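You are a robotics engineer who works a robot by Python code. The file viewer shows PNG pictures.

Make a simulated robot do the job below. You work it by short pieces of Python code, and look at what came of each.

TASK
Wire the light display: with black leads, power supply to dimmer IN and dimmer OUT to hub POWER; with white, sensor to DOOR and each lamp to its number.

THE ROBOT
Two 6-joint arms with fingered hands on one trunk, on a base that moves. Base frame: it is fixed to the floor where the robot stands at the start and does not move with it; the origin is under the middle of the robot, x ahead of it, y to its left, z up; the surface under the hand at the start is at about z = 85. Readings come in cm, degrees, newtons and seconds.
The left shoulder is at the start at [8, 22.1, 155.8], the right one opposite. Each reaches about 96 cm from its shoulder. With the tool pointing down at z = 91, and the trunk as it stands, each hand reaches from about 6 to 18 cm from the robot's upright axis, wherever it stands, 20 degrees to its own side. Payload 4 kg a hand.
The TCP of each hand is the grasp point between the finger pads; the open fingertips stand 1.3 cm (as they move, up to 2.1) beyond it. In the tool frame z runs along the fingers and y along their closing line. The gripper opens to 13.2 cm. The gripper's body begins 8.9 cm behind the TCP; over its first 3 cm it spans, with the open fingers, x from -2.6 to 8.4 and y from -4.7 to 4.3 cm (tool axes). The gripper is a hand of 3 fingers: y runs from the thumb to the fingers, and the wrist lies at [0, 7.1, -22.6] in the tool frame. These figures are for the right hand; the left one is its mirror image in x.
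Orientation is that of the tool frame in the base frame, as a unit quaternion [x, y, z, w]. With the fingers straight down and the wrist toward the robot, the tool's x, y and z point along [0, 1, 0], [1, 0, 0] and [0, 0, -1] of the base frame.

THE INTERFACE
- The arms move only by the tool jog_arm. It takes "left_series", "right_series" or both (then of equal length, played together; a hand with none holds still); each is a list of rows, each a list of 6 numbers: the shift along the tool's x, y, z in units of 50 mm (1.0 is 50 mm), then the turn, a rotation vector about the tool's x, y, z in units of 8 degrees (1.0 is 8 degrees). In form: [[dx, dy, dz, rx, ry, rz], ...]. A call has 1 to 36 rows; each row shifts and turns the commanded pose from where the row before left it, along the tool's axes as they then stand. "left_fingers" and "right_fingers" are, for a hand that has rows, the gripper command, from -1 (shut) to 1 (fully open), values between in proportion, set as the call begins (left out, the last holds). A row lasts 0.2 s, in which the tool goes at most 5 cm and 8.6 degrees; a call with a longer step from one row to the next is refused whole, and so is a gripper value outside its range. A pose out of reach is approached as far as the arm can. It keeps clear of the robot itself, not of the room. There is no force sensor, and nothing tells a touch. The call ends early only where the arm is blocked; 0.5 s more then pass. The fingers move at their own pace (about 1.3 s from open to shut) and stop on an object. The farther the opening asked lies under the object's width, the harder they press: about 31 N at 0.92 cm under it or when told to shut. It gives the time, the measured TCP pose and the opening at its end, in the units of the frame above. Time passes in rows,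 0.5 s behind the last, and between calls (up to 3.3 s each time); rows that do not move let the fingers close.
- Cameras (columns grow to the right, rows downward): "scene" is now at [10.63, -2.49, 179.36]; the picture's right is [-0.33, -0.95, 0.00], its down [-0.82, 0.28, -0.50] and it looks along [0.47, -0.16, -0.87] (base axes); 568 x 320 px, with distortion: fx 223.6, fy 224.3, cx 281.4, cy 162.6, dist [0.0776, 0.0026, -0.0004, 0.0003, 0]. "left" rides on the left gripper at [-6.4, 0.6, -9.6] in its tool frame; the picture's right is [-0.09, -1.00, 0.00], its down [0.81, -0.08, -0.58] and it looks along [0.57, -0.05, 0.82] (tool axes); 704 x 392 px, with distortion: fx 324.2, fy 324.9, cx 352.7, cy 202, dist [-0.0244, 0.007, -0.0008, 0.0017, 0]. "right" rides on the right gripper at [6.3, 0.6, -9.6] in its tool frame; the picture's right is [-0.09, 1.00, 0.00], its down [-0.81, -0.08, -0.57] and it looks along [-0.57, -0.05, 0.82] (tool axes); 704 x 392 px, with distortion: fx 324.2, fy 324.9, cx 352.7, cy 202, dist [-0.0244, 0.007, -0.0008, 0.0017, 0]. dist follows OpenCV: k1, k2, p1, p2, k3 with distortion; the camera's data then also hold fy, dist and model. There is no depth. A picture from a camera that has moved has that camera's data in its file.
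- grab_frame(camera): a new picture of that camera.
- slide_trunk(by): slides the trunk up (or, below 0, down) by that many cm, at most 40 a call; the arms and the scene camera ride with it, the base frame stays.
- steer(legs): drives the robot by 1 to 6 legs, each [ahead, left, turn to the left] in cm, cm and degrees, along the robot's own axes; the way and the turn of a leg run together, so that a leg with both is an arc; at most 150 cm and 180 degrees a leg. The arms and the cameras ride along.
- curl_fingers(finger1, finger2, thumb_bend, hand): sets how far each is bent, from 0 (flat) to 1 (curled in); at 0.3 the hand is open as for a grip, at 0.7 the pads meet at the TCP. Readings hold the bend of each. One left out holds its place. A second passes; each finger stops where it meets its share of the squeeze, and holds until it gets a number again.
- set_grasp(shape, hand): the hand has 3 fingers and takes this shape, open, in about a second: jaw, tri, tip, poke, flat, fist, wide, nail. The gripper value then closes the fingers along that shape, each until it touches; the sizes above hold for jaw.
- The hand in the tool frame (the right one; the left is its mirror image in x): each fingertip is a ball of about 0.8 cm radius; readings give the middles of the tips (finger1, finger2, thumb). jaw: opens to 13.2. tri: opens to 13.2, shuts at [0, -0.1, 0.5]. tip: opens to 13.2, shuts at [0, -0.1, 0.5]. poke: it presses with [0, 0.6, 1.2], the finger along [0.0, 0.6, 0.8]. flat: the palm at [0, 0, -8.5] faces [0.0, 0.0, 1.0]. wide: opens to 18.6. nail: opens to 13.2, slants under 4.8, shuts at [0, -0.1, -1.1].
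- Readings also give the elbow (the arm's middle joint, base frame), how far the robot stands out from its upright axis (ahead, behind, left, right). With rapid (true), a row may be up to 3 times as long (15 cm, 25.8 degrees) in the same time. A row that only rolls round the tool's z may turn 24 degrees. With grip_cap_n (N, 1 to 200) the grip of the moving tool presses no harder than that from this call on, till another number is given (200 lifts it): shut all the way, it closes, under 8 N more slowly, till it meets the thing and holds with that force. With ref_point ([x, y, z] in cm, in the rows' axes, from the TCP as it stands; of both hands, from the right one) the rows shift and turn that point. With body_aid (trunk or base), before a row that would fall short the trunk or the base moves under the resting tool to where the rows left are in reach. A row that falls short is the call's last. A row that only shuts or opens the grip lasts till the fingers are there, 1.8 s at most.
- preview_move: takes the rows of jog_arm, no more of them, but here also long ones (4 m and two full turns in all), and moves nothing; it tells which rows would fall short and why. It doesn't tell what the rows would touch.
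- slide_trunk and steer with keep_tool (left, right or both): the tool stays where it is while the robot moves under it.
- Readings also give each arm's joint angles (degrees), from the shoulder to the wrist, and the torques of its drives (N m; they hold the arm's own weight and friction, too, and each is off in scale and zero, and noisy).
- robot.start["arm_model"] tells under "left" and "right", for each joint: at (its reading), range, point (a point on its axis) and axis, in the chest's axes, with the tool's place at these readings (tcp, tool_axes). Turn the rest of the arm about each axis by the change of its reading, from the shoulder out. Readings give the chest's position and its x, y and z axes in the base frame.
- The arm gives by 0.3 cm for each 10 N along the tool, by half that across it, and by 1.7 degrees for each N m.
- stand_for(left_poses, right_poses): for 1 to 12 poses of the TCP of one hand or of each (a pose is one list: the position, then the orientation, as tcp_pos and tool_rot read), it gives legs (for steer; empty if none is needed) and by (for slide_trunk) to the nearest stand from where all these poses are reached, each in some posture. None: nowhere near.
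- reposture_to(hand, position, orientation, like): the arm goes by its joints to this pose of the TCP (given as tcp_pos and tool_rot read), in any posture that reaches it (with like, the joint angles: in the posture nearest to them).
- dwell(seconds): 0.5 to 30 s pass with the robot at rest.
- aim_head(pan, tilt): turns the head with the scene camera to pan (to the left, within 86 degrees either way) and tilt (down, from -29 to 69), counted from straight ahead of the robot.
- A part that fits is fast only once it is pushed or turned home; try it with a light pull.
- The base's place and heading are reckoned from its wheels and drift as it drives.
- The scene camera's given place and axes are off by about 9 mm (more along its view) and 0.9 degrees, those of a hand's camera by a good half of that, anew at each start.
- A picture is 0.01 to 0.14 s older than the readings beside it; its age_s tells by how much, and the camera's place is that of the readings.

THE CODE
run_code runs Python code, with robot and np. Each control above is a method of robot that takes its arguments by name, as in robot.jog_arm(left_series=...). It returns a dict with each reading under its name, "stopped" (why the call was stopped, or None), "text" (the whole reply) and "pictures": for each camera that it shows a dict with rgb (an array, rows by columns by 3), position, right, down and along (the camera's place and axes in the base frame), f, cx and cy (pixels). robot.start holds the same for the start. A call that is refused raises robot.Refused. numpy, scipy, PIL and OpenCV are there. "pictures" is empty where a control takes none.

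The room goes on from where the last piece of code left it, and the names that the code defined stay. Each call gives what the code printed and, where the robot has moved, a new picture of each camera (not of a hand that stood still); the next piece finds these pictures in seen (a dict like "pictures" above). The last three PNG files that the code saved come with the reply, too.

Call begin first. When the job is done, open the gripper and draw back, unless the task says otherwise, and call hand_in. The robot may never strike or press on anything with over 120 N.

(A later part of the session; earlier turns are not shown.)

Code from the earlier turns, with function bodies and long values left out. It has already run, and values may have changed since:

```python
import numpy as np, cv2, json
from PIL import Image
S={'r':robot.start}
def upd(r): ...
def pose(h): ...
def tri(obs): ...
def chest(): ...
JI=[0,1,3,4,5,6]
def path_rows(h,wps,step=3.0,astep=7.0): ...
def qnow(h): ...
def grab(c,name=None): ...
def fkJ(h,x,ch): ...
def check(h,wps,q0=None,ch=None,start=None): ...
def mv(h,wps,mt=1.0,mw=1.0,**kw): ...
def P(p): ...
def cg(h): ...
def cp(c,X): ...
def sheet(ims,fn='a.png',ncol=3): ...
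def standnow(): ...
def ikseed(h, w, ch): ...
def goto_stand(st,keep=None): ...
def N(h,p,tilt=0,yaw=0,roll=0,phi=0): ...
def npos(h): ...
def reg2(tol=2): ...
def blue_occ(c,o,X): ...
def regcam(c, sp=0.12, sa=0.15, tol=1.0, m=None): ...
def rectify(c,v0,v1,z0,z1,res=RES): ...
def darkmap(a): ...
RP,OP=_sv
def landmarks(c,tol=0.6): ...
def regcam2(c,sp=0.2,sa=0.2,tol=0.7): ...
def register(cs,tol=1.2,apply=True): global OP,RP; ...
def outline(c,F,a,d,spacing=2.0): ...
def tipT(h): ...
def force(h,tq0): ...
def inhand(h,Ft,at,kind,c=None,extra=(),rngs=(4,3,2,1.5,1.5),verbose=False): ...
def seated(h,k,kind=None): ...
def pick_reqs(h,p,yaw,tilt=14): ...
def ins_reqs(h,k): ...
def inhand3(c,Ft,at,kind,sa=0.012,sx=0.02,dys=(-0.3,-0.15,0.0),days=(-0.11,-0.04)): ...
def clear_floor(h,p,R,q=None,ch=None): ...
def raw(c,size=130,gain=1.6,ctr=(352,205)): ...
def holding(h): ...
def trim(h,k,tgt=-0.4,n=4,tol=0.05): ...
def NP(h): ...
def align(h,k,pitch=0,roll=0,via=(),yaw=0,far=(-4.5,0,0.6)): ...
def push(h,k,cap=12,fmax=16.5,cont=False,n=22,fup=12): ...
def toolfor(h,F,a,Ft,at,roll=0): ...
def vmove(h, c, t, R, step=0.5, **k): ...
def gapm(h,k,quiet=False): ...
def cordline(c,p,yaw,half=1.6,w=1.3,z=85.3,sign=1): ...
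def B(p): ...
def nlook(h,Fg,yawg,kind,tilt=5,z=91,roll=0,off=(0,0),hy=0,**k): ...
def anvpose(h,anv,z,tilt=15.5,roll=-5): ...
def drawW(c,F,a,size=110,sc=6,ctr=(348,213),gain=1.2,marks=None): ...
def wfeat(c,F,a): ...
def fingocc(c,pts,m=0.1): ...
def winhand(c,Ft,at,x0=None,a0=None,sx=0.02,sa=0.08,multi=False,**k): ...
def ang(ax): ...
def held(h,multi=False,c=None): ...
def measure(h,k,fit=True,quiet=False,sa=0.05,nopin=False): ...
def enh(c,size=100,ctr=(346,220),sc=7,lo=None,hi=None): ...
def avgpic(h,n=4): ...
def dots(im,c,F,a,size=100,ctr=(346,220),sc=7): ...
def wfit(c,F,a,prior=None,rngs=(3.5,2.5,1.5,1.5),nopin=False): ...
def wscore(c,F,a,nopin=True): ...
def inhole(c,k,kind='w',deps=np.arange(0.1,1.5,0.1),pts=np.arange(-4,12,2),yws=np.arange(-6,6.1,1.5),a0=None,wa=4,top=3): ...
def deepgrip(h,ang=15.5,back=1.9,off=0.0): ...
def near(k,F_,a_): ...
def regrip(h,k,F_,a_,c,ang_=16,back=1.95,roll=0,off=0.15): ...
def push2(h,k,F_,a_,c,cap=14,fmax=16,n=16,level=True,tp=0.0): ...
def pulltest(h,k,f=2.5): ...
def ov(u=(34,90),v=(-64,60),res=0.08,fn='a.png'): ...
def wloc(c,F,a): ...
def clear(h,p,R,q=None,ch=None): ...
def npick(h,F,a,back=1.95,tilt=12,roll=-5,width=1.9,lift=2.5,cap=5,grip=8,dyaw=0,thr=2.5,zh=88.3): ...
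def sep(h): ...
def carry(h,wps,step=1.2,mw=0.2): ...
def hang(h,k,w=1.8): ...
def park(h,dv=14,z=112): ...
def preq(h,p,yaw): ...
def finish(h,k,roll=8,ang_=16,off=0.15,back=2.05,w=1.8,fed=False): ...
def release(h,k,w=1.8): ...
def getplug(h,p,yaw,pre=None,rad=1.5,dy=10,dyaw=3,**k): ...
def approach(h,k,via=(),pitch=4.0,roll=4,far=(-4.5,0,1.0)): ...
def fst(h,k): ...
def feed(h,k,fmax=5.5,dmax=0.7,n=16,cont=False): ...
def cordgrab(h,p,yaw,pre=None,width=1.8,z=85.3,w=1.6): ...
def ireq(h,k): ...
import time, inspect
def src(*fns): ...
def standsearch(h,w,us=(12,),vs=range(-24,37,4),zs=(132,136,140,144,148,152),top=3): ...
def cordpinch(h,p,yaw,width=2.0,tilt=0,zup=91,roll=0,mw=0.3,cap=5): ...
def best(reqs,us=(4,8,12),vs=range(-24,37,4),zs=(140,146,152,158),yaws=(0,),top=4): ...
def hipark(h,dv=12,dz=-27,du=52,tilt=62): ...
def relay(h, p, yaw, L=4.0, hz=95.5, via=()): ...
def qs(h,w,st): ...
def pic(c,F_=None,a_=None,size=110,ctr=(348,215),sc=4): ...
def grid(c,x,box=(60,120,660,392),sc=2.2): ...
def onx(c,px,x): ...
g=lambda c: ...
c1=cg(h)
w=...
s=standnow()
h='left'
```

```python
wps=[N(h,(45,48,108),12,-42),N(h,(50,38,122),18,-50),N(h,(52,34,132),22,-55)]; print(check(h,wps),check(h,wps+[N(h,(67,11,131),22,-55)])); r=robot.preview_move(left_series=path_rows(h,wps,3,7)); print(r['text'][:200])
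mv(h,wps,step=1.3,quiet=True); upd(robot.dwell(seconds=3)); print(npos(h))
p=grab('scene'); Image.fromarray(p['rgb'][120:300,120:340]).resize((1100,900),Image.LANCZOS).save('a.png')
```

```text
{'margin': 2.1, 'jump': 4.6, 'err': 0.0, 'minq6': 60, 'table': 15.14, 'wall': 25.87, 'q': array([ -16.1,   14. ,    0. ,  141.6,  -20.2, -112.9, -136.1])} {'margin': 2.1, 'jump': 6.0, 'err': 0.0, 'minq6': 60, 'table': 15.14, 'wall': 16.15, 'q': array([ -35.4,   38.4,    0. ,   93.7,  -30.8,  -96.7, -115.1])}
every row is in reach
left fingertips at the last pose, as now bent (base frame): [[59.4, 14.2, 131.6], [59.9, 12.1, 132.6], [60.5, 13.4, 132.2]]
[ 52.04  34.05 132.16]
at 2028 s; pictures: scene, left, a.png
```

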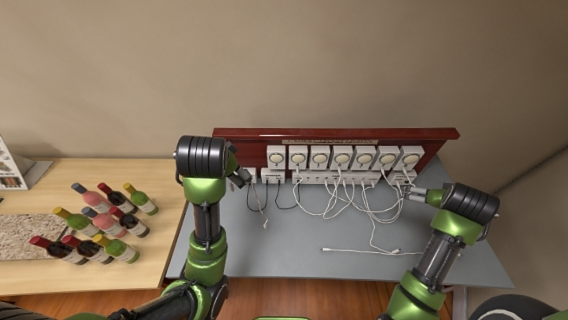

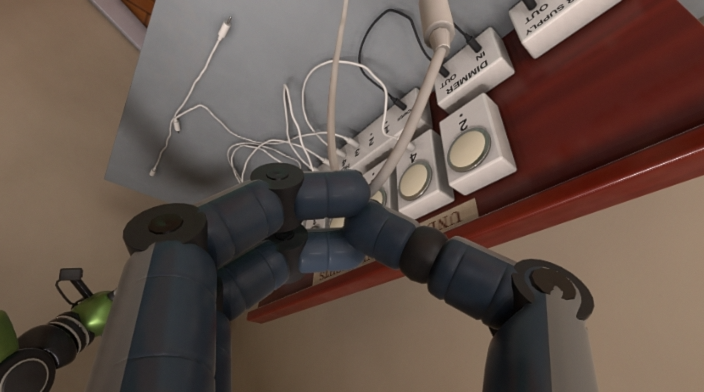

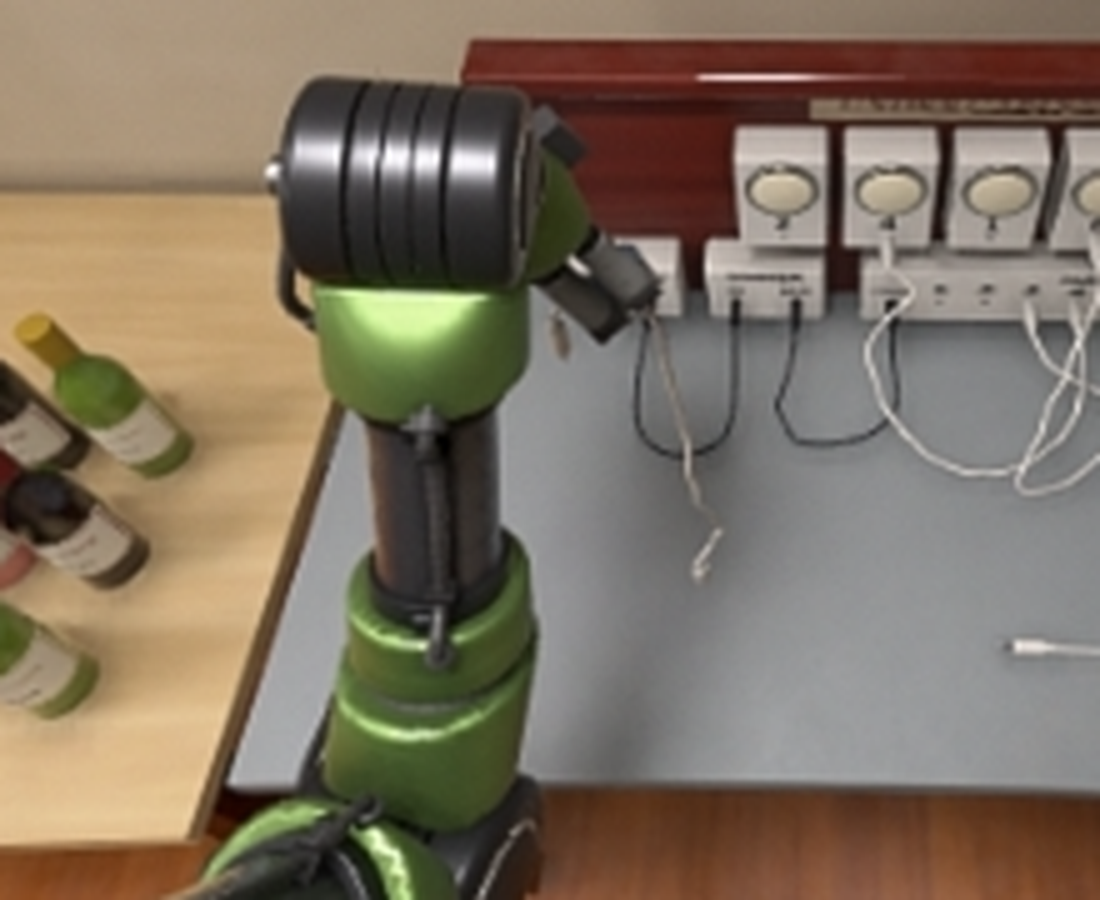

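```python
w=[N('right',(52,-8,108),42,75)]; print(check('right',w)); mv('right',w,quiet=True); cr=cg('right'); ps=grab('scene'); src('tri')
```

```text
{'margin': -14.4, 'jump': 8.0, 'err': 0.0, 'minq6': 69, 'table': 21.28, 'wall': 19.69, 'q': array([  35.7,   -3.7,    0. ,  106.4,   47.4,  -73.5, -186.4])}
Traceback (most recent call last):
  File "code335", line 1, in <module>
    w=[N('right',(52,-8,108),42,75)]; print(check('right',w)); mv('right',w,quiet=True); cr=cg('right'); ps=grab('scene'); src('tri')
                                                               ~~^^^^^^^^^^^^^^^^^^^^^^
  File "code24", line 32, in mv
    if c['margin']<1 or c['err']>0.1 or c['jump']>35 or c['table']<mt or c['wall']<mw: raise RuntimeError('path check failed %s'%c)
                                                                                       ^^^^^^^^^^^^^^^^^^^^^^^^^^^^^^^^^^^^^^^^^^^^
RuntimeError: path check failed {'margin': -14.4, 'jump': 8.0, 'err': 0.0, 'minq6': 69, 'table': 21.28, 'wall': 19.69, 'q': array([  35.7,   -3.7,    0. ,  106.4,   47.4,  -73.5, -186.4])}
at 2028 s; pictures: none, as the robot has not moved
```

```python
w=[N('right',(52,-4,108),36,52)]; print(check('right',w)); mv('right',w,quiet=True); cr=cg('right'); ps=grab('scene'); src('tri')
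Image.fromarray(cr['rgb']).resize((1408,784),Image.LANCZOS).save('a.png')
```

```text
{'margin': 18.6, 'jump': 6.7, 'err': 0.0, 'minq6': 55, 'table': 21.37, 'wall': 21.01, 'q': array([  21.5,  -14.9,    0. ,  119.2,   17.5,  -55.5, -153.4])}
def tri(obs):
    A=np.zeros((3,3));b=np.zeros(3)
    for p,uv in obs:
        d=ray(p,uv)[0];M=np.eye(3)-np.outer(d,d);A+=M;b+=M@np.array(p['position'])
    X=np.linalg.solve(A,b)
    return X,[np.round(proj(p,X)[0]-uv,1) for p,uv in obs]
at 2035 s; pictures: scene, right, a.png
```

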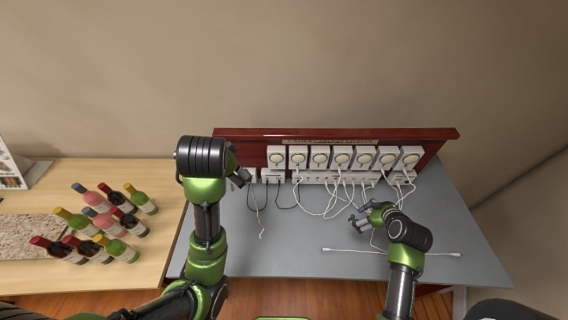

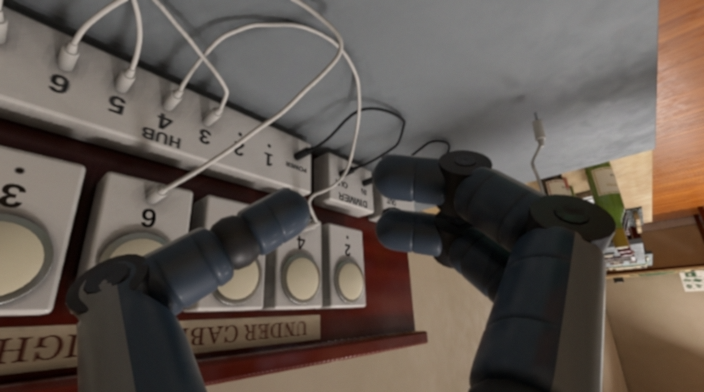

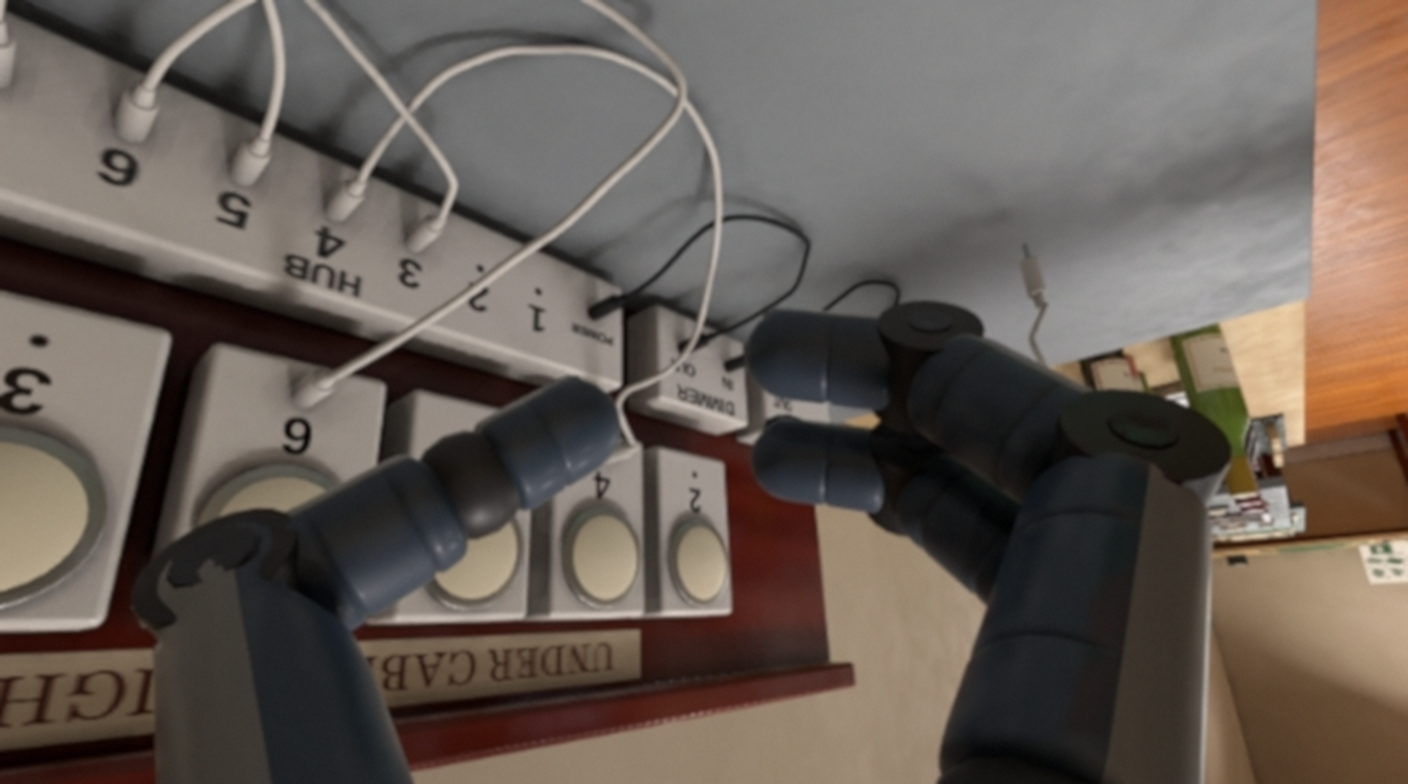

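```python
X,e=tri([(cr,np.array([512.0,121.5])),(ps,np.array([260.3,238.5]))]); print(P(X),e,npos('left'))
X,e=tri([(cr,np.array([513.0,166])),(ps,np.array([263.5,229]))]); print(P(X),e)
```

```text
[51.21 31.63 87.64] [array([ 9.7, -7. ]), array([ 0.1, -3.6])] [ 52.13  34.05 132.18]
[52.18 29.83 94.73] [array([ 8.3, -5.5]), array([ 0.2, -3. ])]
at 2035 s; pictures: none, as the robot has not moved
```

```python
wps=[N(h,(55,28,137),28,-55),N(h,(58,11.5,137),28,-58),N(h,(72.5,10.5,137),26,-58)]; print(check(h,wps)); r=robot.preview_move(left_series=path_rows(h,wps,3,7)); print(r['text'][:120])
w=[N('right',(52,-10,108),36,40)]; mv('right',w,quiet=True)
mv(h,wps[:2],step=0.8,quiet=True); upd(robot.dwell(seconds=3)); c1=cg('right'); p1=grab('scene')
sheet([cv2.resize(c1['rgb'][0:250,250:650],None,fx=2.4,fy=2.4,interpolation=cv2.INTER_CUBIC)],'a.png',1); print(npos(h))
```

```text
{'margin': 0.3, 'jump': 6.8, 'err': 0.0, 'minq6': 93, 'table': 31.56, 'wall': 19.18, 'q': array([ -31.7,   47.5,    0. ,   86.1,  -25.2,  -92.9, -117.6])}
every row is in reach
left fingertips at the last pose, as now bent (base frame): [[70.0, -15.1, 136.3], [70.5, -17.1, 1
Traceback (most recent call last):
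  File "code338", line 3, in <module>
    mv(h,wps[:2],step=0.8,quiet=True); upd(robot.dwell(seconds=3)); c1=cg('right'); p1=grab('scene')
    ~~^^^^^^^^^^^^^^^^^^^^^^^^^^^^^^^
  File "code24", line 32, in mv
    if c['margin']<1 or c['err']>0.1 or c['jump']>35 or c['table']<mt or c['wall']<mw: raise RuntimeError('path check failed %s'%c)
                                                                                       ^^^^^^^^^^^^^^^^^^^^^^^^^^^^^^^^^^^^^^^^^^^^
RuntimeError: path check failed {'margin': 0.2, 'jump': 4.2, 'err': 0.0, 'minq6': 108, 'table': 31.56, 'wall': 26.27, 'q': array([ -40. ,   33.1,    0. ,  115.8,  -31.5, -107.5, -118.8])}
at 2040 s; pictures: scene, right
```

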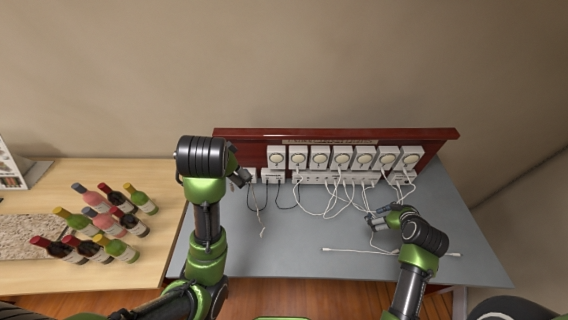

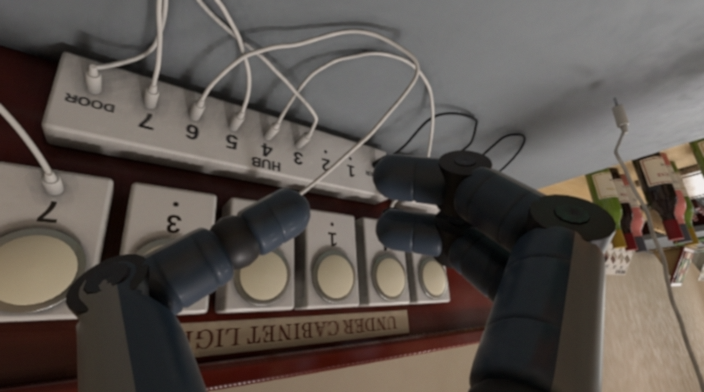

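```python
c1=cg('right'); X,e=tri([(cr,np.array([512.0,121.5])),(c1,np.array([615.0,97.5]))]); print(P(X),e)
wps=[N(h,(56,28,135),26,-55),N(h,(58,11.5,136),28,-58),N(h,(72.5,10.5,136),26,-58)]; print(check(h,wps))
mv(h,wps[:2],step=0.8,quiet=True); upd(robot.dwell(seconds=3)); c1=cg('right'); p1=grab('scene')
sheet([cv2.resize(c1['rgb'][0:250,250:650],None,fx=2.4,fy=2.4,interpolation=cv2.INTER_CUBIC)],'a.png',1); print(npos(h))
```

```text
[ 47.09   7.34 100.56] [array([ 10.5, -15.2]), array([-10.5,  15.5])]
{'margin': 2.2, 'jump': 6.8, 'err': 0.0, 'minq6': 92, 'table': 31.29, 'wall': 18.27, 'q': array([ -31.6,   46.5,    0. ,   86. ,  -25.2,  -92. , -117.1])}
[ 57.92  11.54 135.87]
at 2055 s; pictures: scene, left, a.png
```

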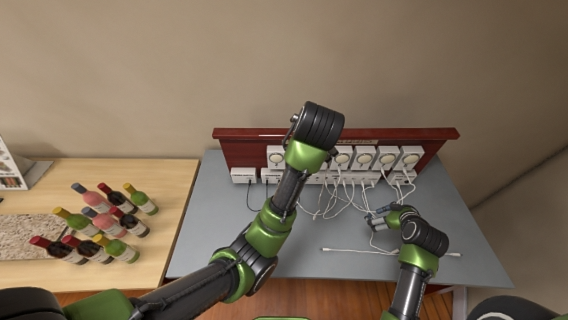

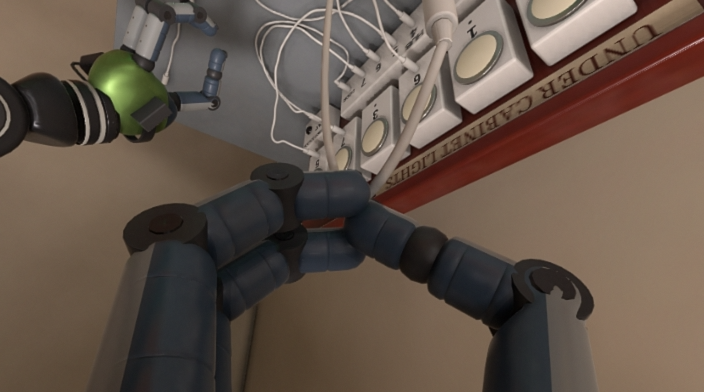

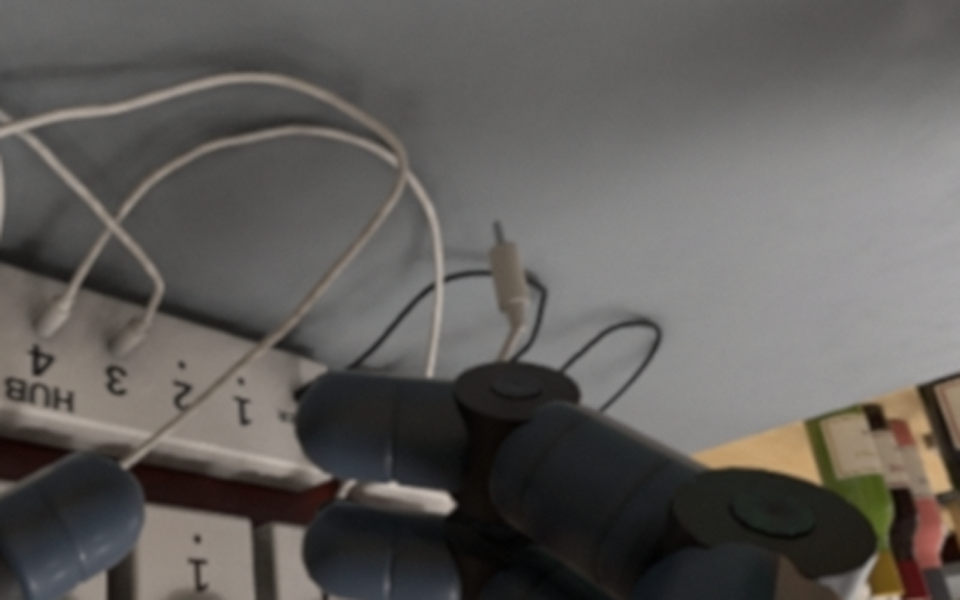

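```python
upd(robot.dwell(seconds=10)); ims=[]
for i in range(6):
    upd(robot.dwell(seconds=0.5)); c1=cg('right'); ims.append(cv2.resize(c1['rgb'][50:170,380:540],None,fx=3,fy=3,interpolation=cv2.INTER_CUBIC))
sheet(ims,'a.png',3)
```

```text
at 2072 s; pictures: scene, a.png
```

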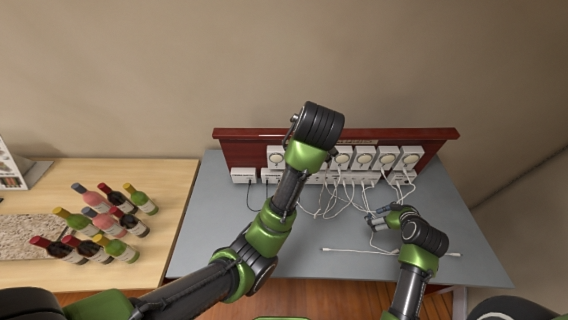

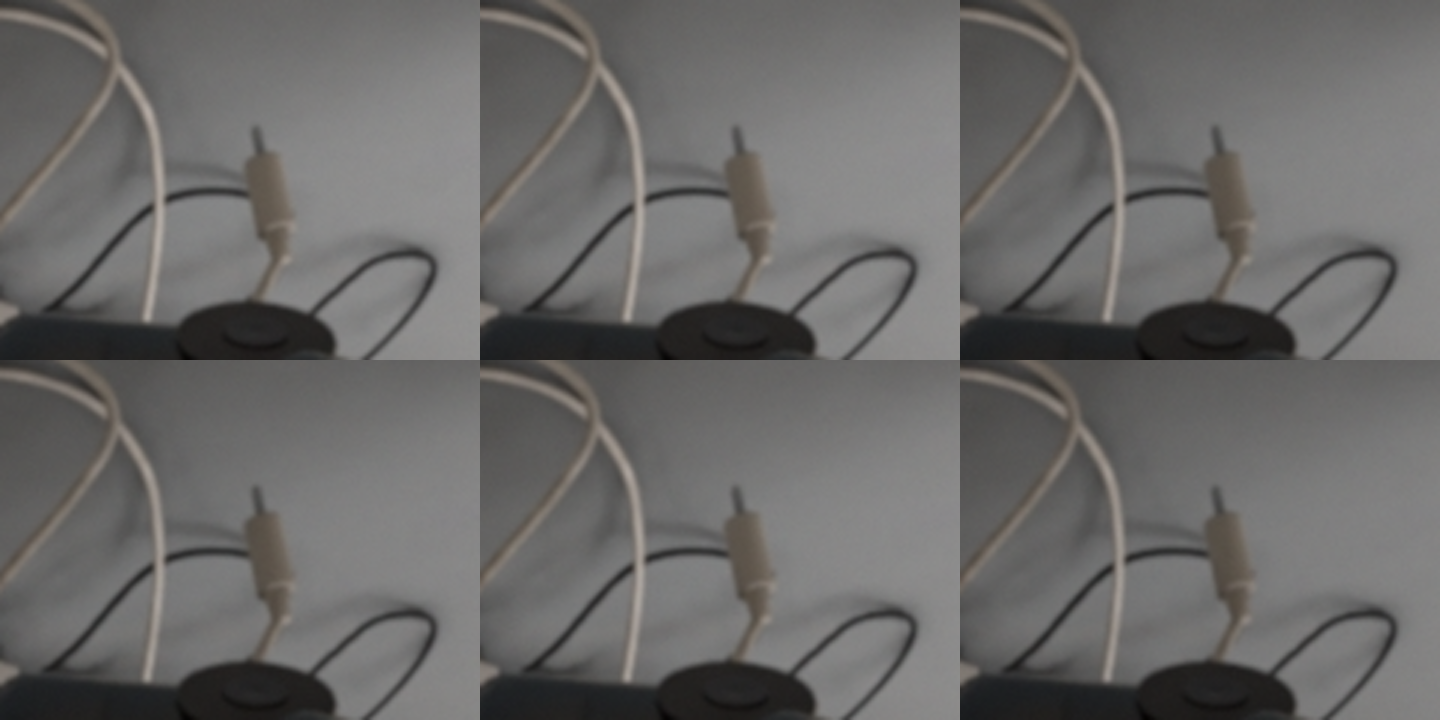

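```python
mv('right',[N('right',(43,-2,106),36,22)],quiet=True); c2=cg('right')
X0=B([57,9,91.3]); u=cp(c2,X0)[0]; print(u,cp(c1,X0))
x0,y0=int(u[0]-80),max(0,int(u[1]-60)); print(x0,y0); Image.fromarray(cv2.resize(c2['rgb'][y0:y0+140,x0:x0+160],None,fx=5,fy=5,interpolation=cv2.INTER_CUBIC)).save('a.png')
```

```text
[400.86 115.59] [[465.84  86.42]]
320 55
at 2074 s; pictures: scene, right, a.png
```

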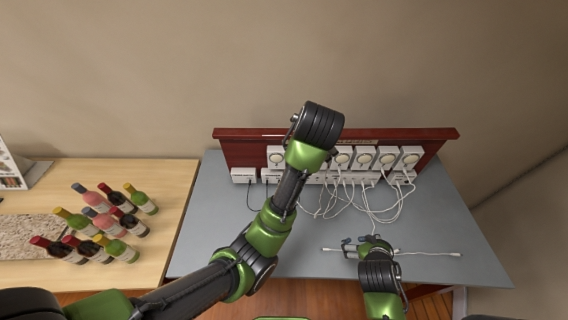

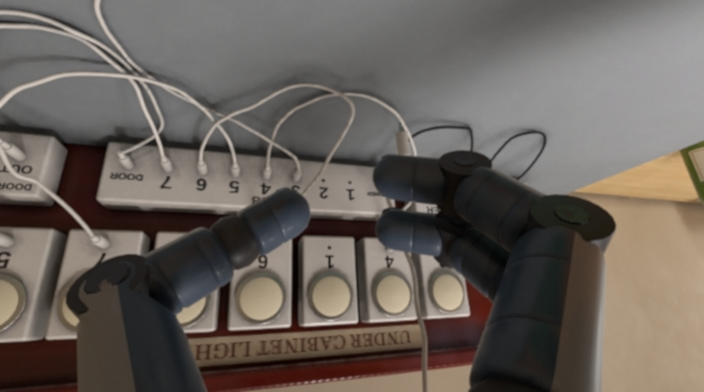

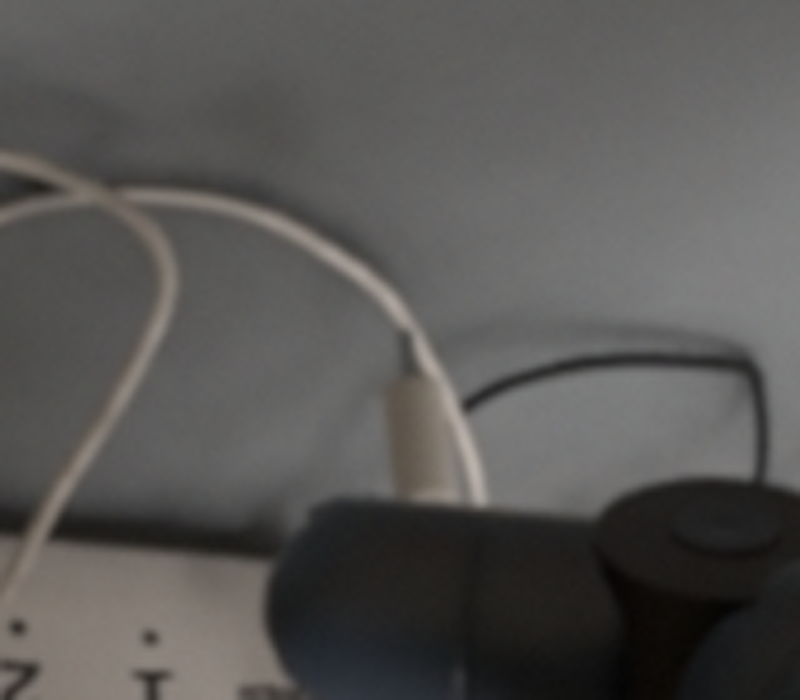

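```python
X,e=tri([(c1,np.array([465.3,92.])),(c2,np.array([400.5,121.]))]); off=P(X)-npos(h); print(P(X),e,off)
mv('right',[N('right',(46,-14,108),36,25)],quiet=True)
tg=np.array([73.7,7.6,86.3])-off
mv(h,[N(h,(tg[0],tg[1],136),26,-58)],step=0.7,quiet=True); upd(robot.dwell(seconds=12))
mv(h,[N(h,tg,24,-58)],step=0.6,quiet=True); upd(robot.dwell(seconds=3)); c1=cg('right'); u=cp(c1,B([73.7,7.6,86.3]))[0]; print(u)
x0,y0=int(u[0]-90),max(0,int(u[1]-60)); im=cv2.resize(c1['rgb'][y0:y0+140,x0:x0+180],None,fx=5,fy=5,interpolation=cv2.INTER_CUBIC); cv2.circle(im,(int((u[0]-x0+.5)*5),int((u[1]-y0+.5)*5)),4,(0,255,0),-1); Image.fromarray(im).save('a.png')
```

```text
[57.16  8.98 91.84] [array([-0. , -0.1]), array([0. , 0.1])] [ -0.76  -2.55 -44.06]
right pinch at [ 44.49  -6.04 105.04] err [-1.9   7.77 -1.33] ang 1.9 q [17, -32, 0, 129, -17, -47, -110]
[365.79 144.92]
at 2099 s; pictures: scene, right, left, a.png
```

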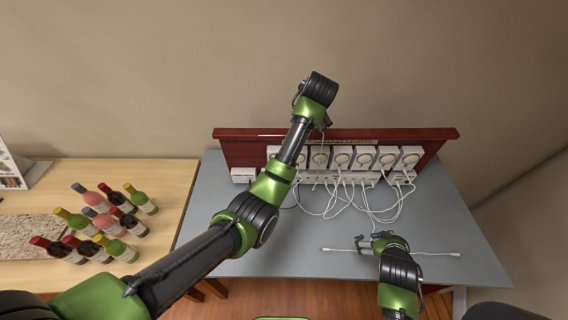

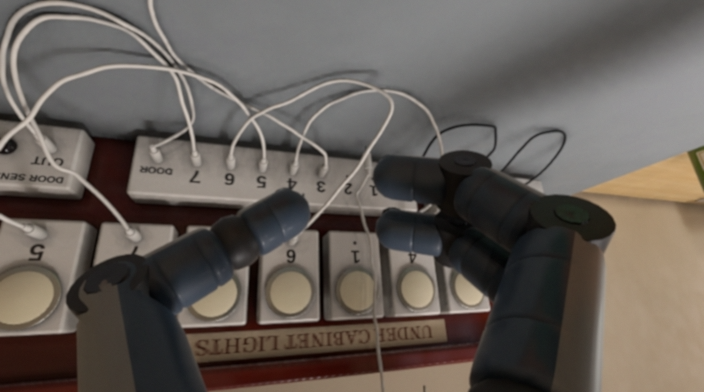

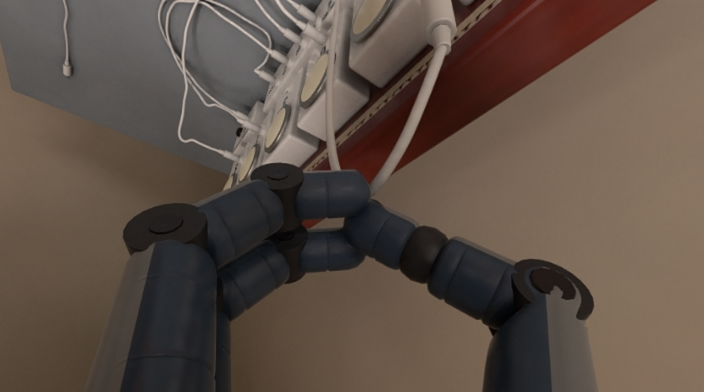

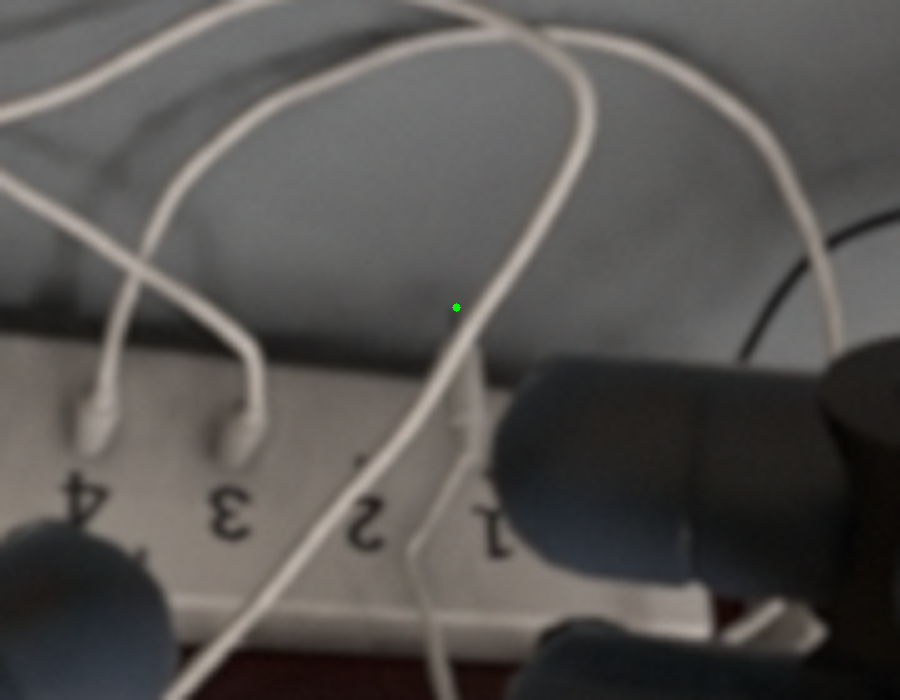

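```python
def rshot(X,w=220,hh=150,sc=4):
    c1=cg('right'); u=cp(c1,B(X))[0]; x0,y0=max(0,int(u[0]-w/2)),max(0,int(u[1]-hh*0.55)); return cv2.resize(c1['rgb'][y0:y0+hh,x0:x0+w],None,fx=sc,fy=sc,interpolation=cv2.INTER_CUBIC)
wps=[N(h,(73.8,10.2,129),24,-58),N(h,(69.5,10.2,127.3),22,-58),N(h,(63,10.5,123),20,-58),N(h,(55,12.5,116),16,-62),N(h,(49,19,107),12,-70),N(h,(47,28,98),8,-78),N(h,(47.5,34,91),5,-80),N(h,(48.5,36,87),3,-80)]
print(check(h,wps)); print(robot.preview_move(left_series=path_rows(h,wps,4,8))['text'][:150]); ims=[]
for w in wps[:4]:
    mv(h,[w],step=0.7,quiet=True); ims.append(rshot([68,7.6,86]))
sheet(ims,'a.png',2)
```

```text
{'margin': 23.5, 'jump': 4.8, 'err': 0.0, 'minq6': 41, 'table': 1.02, 'wall': 11.41, 'q': array([ -17.1,   -9.1,    0. ,   85.2,  -23. ,  -40.9, -139.1])}
every row is in reach
left fingertips at the last pose, as now bent (base frame): [[57.6, 17.7, 86.9], [57.3, 15.3, 87.1], [58.2, 16.4, 87.1]]
at 2110 s; pictures: scene, left, a.png
```

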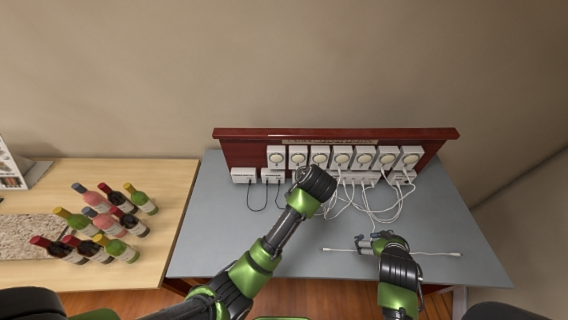

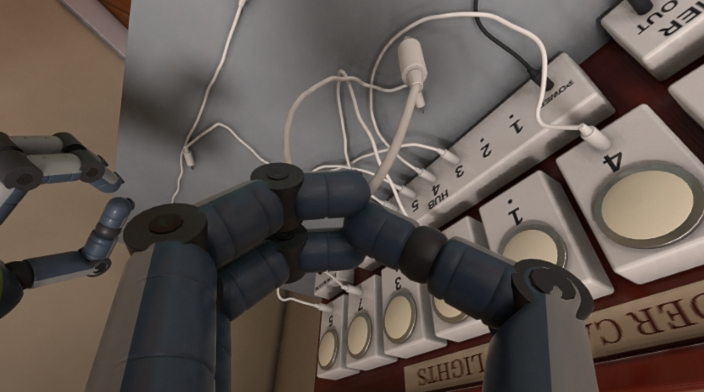

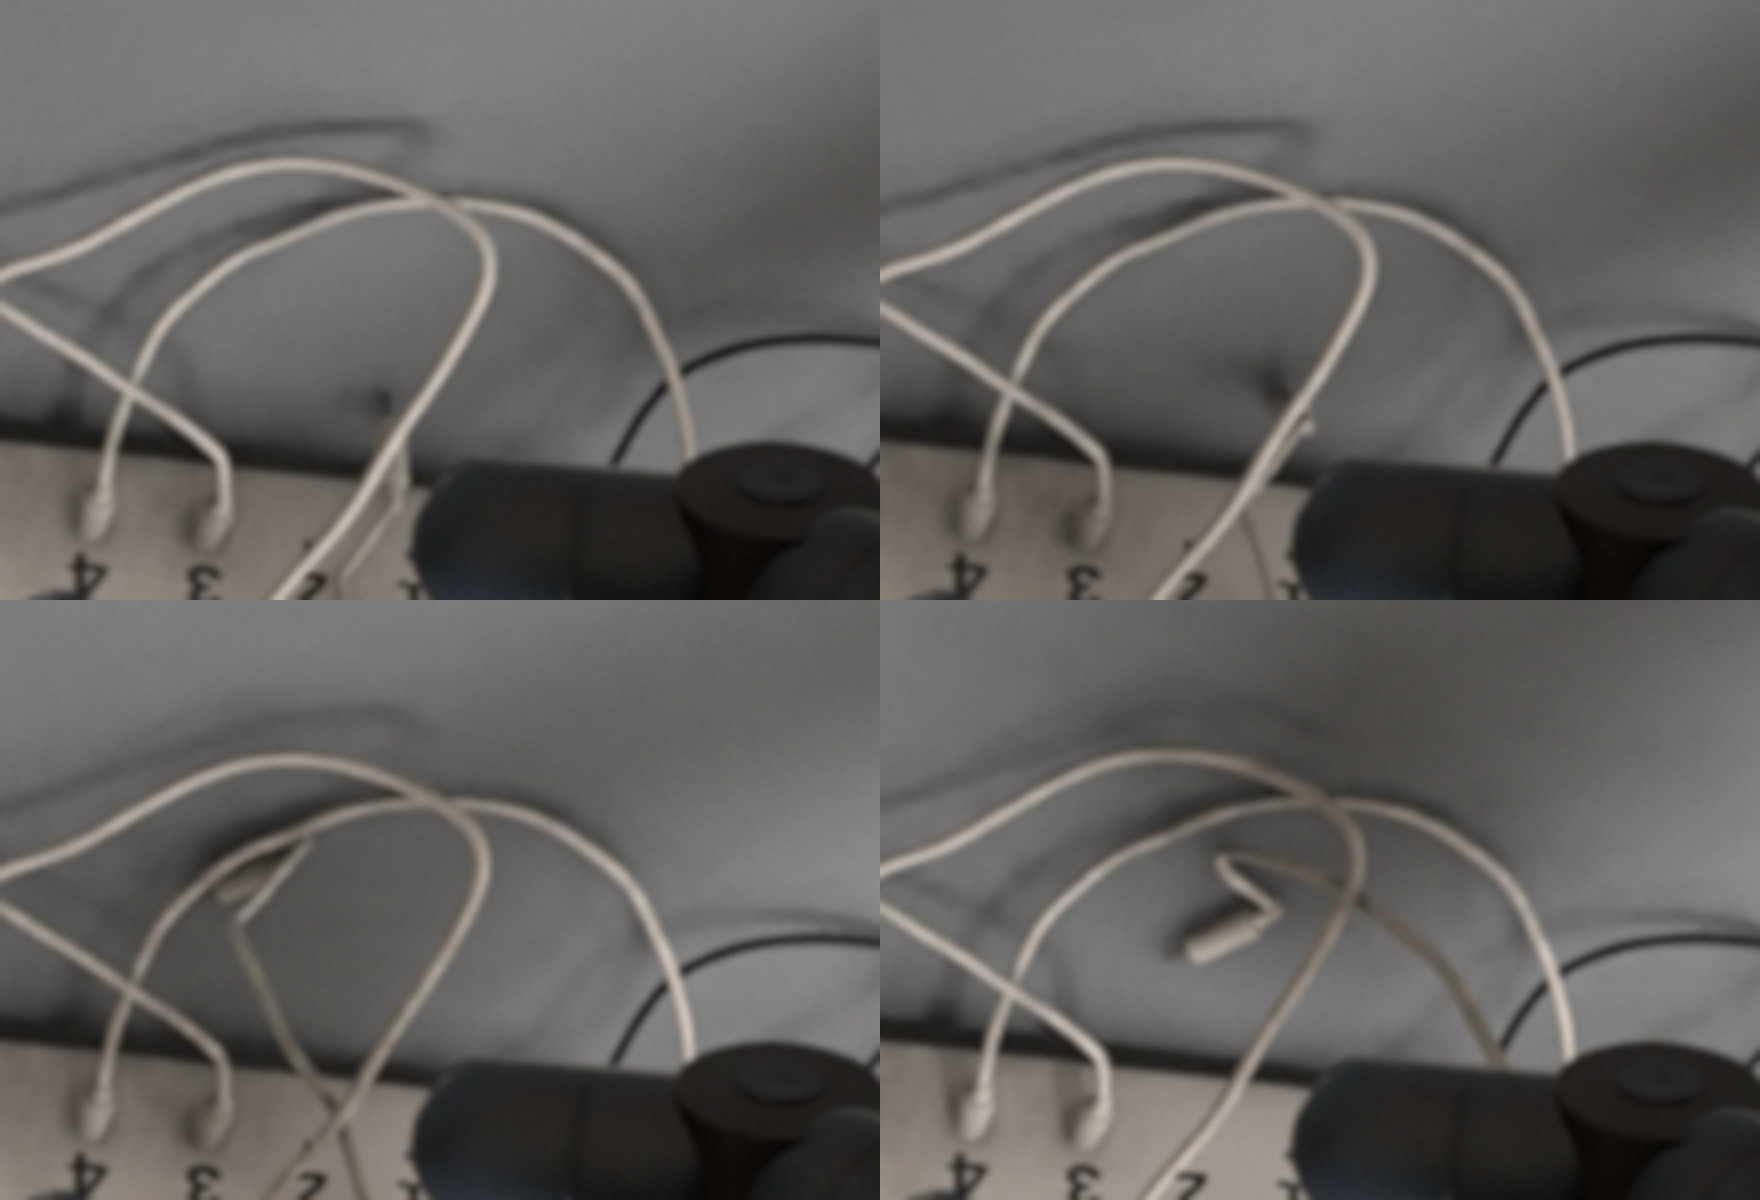

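```python
print(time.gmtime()[3:5])
wps=[N(h,(63,10.5,125),20,-58),N(h,(67,10.5,136),26,-58),N(h,(58,12,136),28,-58),N(h,(57,26,135.5),28,-55)]; print(check(h,wps))
mv(h,wps,step=0.8,quiet=True); print(npos(h))
for Q in [(52,24,94),(54,30,94),(56,24,94)]:
  for yw in (-90,-110,-130,-150):
    print(Q,yw,[(st[1],)+qs('right',N('right',Q,-81,yw),st) for st in [(5,23,157.7,0),(5,33,157.7,0)]])
```

```text
(4, 21)
{'margin': 4.6, 'jump': 5.1, 'err': 0.0, 'minq6': 92, 'table': 31.53, 'wall': 14.48, 'q': array([ -23.8,   23.3,    0. ,  132. ,  -22.7, -110.4, -127.7])}
[ 57.09  26.15 135.64]
(52, 24, 94) -90 [(23, [-2, 29, 0, 19, 55, -112, -47], np.float64(4.8), -3), (33, [10, 29, 0, 19, 44, -119, -53], np.float64(5.32), -4)]
(52, 24, 94) -110 [(23, [-1, 23, 0, 20, 71, -98, -43], np.float64(0.0), -2), (33, [13, 25, 0, 17, 59, -106, -48], np.float64(0.42), -5)]
(52, 24, 94) -130 [(23, [-4, 3, 0, 50, 87, -83, -30], np.float64(0.0), 28), (33, [14, 5, 0, 48, 76, -97, -32], np.float64(0.0), 18)]
(52, 24, 94) -150 [(23, [-14, -6, 0, 61, 105, -59, -31], np.float64(0.0), 39), (33, [9, -7, 0, 62, 91, -77, -29], np.float64(0.0), 38)]
(54, 30, 94) -90 [(23, [-9, 31, 0, 17, 61, -107, -43], np.float64(6.33), -5), (33, [3, 31, 0, 17, 50, -115, -49], np.float64(6.14), -5)]
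(54, 30, 94) -110 [(23, [-9, 22, 0, 27, 77, -93, -37], np.float64(1.24), 5), (33, [5, 22, 0, 25, 67, -103, -41], np.float64(1.11), 3)]
(54, 30, 94) -130 [(23, [-14, 9, 0, 43, 93, -75, -32], np.float64(0.0), 21), (33, [3, 7, 0, 45, 82, -89, -31], np.float64(0.0), 23)]
(54, 30, 94) -150 [(23, [-25, 0, 0, 55, 113, -51, -35], np.float64(0.0), 33), (33, [-5, -4, 0, 59, 99, -66, -30], np.float64(0.0), 37)]
(56, 24, 94) -90 [(23, [-2, 32, 0, 16, 54, -112, -46], np.float64(7.27), -6), (33, [9, 33, 0, 16, 43, -119, -53], np.float64(7.79), -6)]
(56, 24, 94) -110 [(23, [-1, 27, 0, 16, 70, -98, -43], np.float64(2.5), -6), (33, [12, 29, 0, 15, 60, -106, -47], np.float64(3.12), -7)]
(56, 24, 94) -130 [(23, [-4, 11, 0, 39, 87, -83, -33], np.float64(0.0), 17), (33, [12, 13, 0, 37, 76, -95, -35], np.float64(0.0), 15)]
(56, 24, 94) -150 [(23, [-12, 0, 0, 55, 104, -60, -31], np.float64(0.0), 33), (33, [7, -1, 0, 55, 91, -76, -29], np.float64(0.0), 33)]
at 2124 s; pictures: scene, left
```

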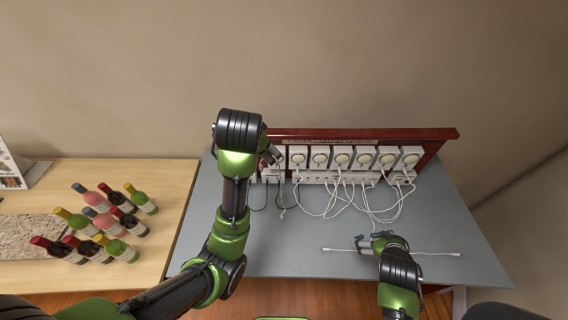

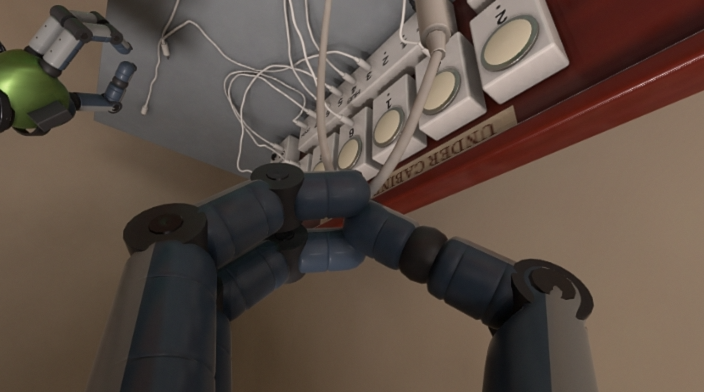

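```python
h='right'; Q=np.array([56.3,23.6,94.3])
def NV(h,Q,yaw,back=0,tilt=-81):
    w=N(h,Q,tilt,yaw); return (w[0]-w[1][:,2]*back,w[1])
wps=[N(h,(52,-2,106),15,10),N(h,(53,4,103),-25,-45),N(h,(51,10,100),-58,-105),NV(h,Q,-145,12)]
for i in range(len(wps)): print(check(h,wps[:i+1]))
print(robot.preview_move(right_series=path_rows(h,wps+[NV(h,Q,-145,0)],5,8)[:36])['text'][:200], len(path_rows(h,wps,5,8)))
w2=[NV(h,Q,-145,12)]; print('direct',check(h,[wps[0]]+w2))
```

```text
{'margin': 20.4, 'jump': 12.4, 'err': 0.0, 'minq6': 59, 'table': 19.76, 'wall': 23.77, 'q': array([ -5.8,  -6.9,   0. , 114.1, -38.8, -89.3, -94.5])}
{'margin': -21.4, 'jump': 12.4, 'err': 0.0, 'minq6': 59, 'table': 16.65, 'wall': 10.11, 'q': array([  -2.1,   22.2,    0. ,   70.5,  -16.8, -136.4,  -59.6])}
{'margin': -22.6, 'jump': 12.4, 'err': 0.0, 'minq6': 59, 'table': 13.12, 'wall': 10.08, 'q': array([  13.9,    8. ,    0. ,   71.6,   52.3, -123.2,   -9.7])}
{'margin': -22.6, 'jump': 12.4, 'err': 0.0, 'minq6': 59, 'table': 8.1, 'wall': 10.08, 'q': array([  5. , -15.3,   0. ,  73.7,  89.1, -78.2, -25. ])}
right hand would fall short: row 9, 10, 11, 12, 13, 14, 15, 16, 17, 18, 19, 20, 21, 22 (row 9: joint 5 at its end (1 is at the shoulder); short by 0.7 cm and 7.0 degrees; another posture of the arm re 28
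direct {'margin': 1.5, 'jump': 12.4, 'err': 0.0, 'minq6': 59, 'table': 8.1, 'wall': 23.26, 'q': array([  5. , -15.3,   0. ,  73.7,  89.1, -78.2, -25. ])}
at 2128 s; pictures: scene
```

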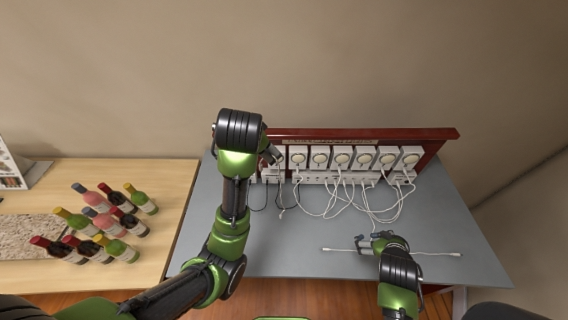

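```python
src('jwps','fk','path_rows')
def turnpath(h,w1,q1=None,n=6,bump=(0,0,0),q0=None,p0=None):
    q0=qnow(h) if q0 is None else q0; p0=pose(h)[0] if p0 is None else p0
    if q1 is None: q1=ikseed(h,w1,chest())[0]
    out=[]
    for s in np.linspace(0,1,n+1)[1:-1]:
        R=fkJ(h,(q0+(q1-q0)*s)[JI],chest())[1]; out.append((p0+(w1[0]-p0)*s+RP@np.array(bump,float)*np.sin(np.pi*s),R))
    return out+[w1]
mv(h,[N(h,(52,0,106),15,15)],quiet=True)
wps=turnpath(h,NV(h,Q,-145,12)); print(check(h,wps)); print(robot.preview_move(right_series=path_rows(h,wps+[NV(h,Q,-145,0)],5,8)[:36])['text'][:200])
```

```text
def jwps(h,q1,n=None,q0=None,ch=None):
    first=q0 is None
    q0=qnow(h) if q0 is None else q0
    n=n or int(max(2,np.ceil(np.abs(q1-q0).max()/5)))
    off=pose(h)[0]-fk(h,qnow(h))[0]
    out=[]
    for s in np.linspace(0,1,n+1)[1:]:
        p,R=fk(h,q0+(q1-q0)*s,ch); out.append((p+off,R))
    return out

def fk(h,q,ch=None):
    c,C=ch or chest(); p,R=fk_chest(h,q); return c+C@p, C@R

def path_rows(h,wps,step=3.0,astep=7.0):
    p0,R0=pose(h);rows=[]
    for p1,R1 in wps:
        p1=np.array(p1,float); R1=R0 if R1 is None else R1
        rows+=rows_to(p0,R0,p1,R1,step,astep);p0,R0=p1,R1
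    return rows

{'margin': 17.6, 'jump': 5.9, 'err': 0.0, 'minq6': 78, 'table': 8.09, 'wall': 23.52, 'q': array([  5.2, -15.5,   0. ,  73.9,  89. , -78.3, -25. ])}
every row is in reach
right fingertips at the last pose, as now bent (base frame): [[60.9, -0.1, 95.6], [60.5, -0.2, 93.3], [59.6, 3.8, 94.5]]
at 2133 s; pictures: scene, right
```

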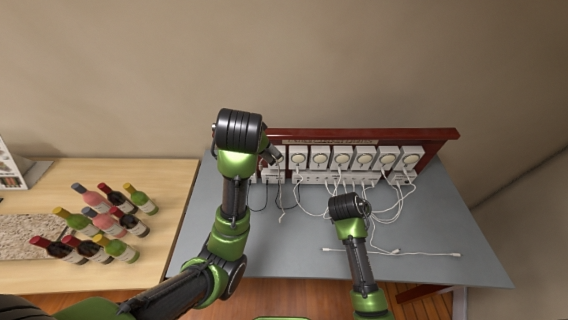

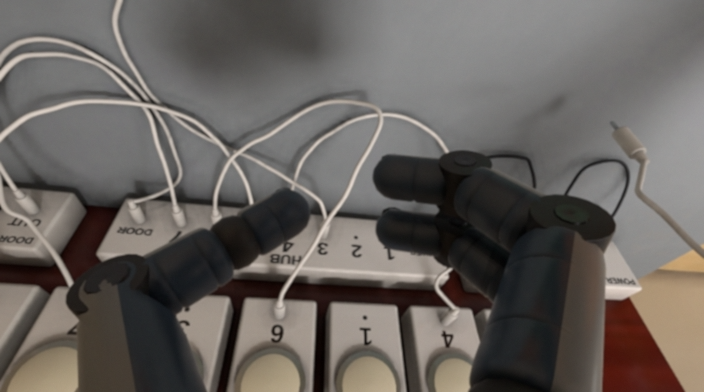

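```python
mv(h,wps,step=2,astep=5,quiet=True,fing=-1+2.6/6.6,grip_cap_n=30); upd(robot.dwell(seconds=5)); ca=cg(h)
print(cp(ca,B(Q)))
```

```text
[[346.54 102.22]]
at 2150 s; pictures: scene, right
```

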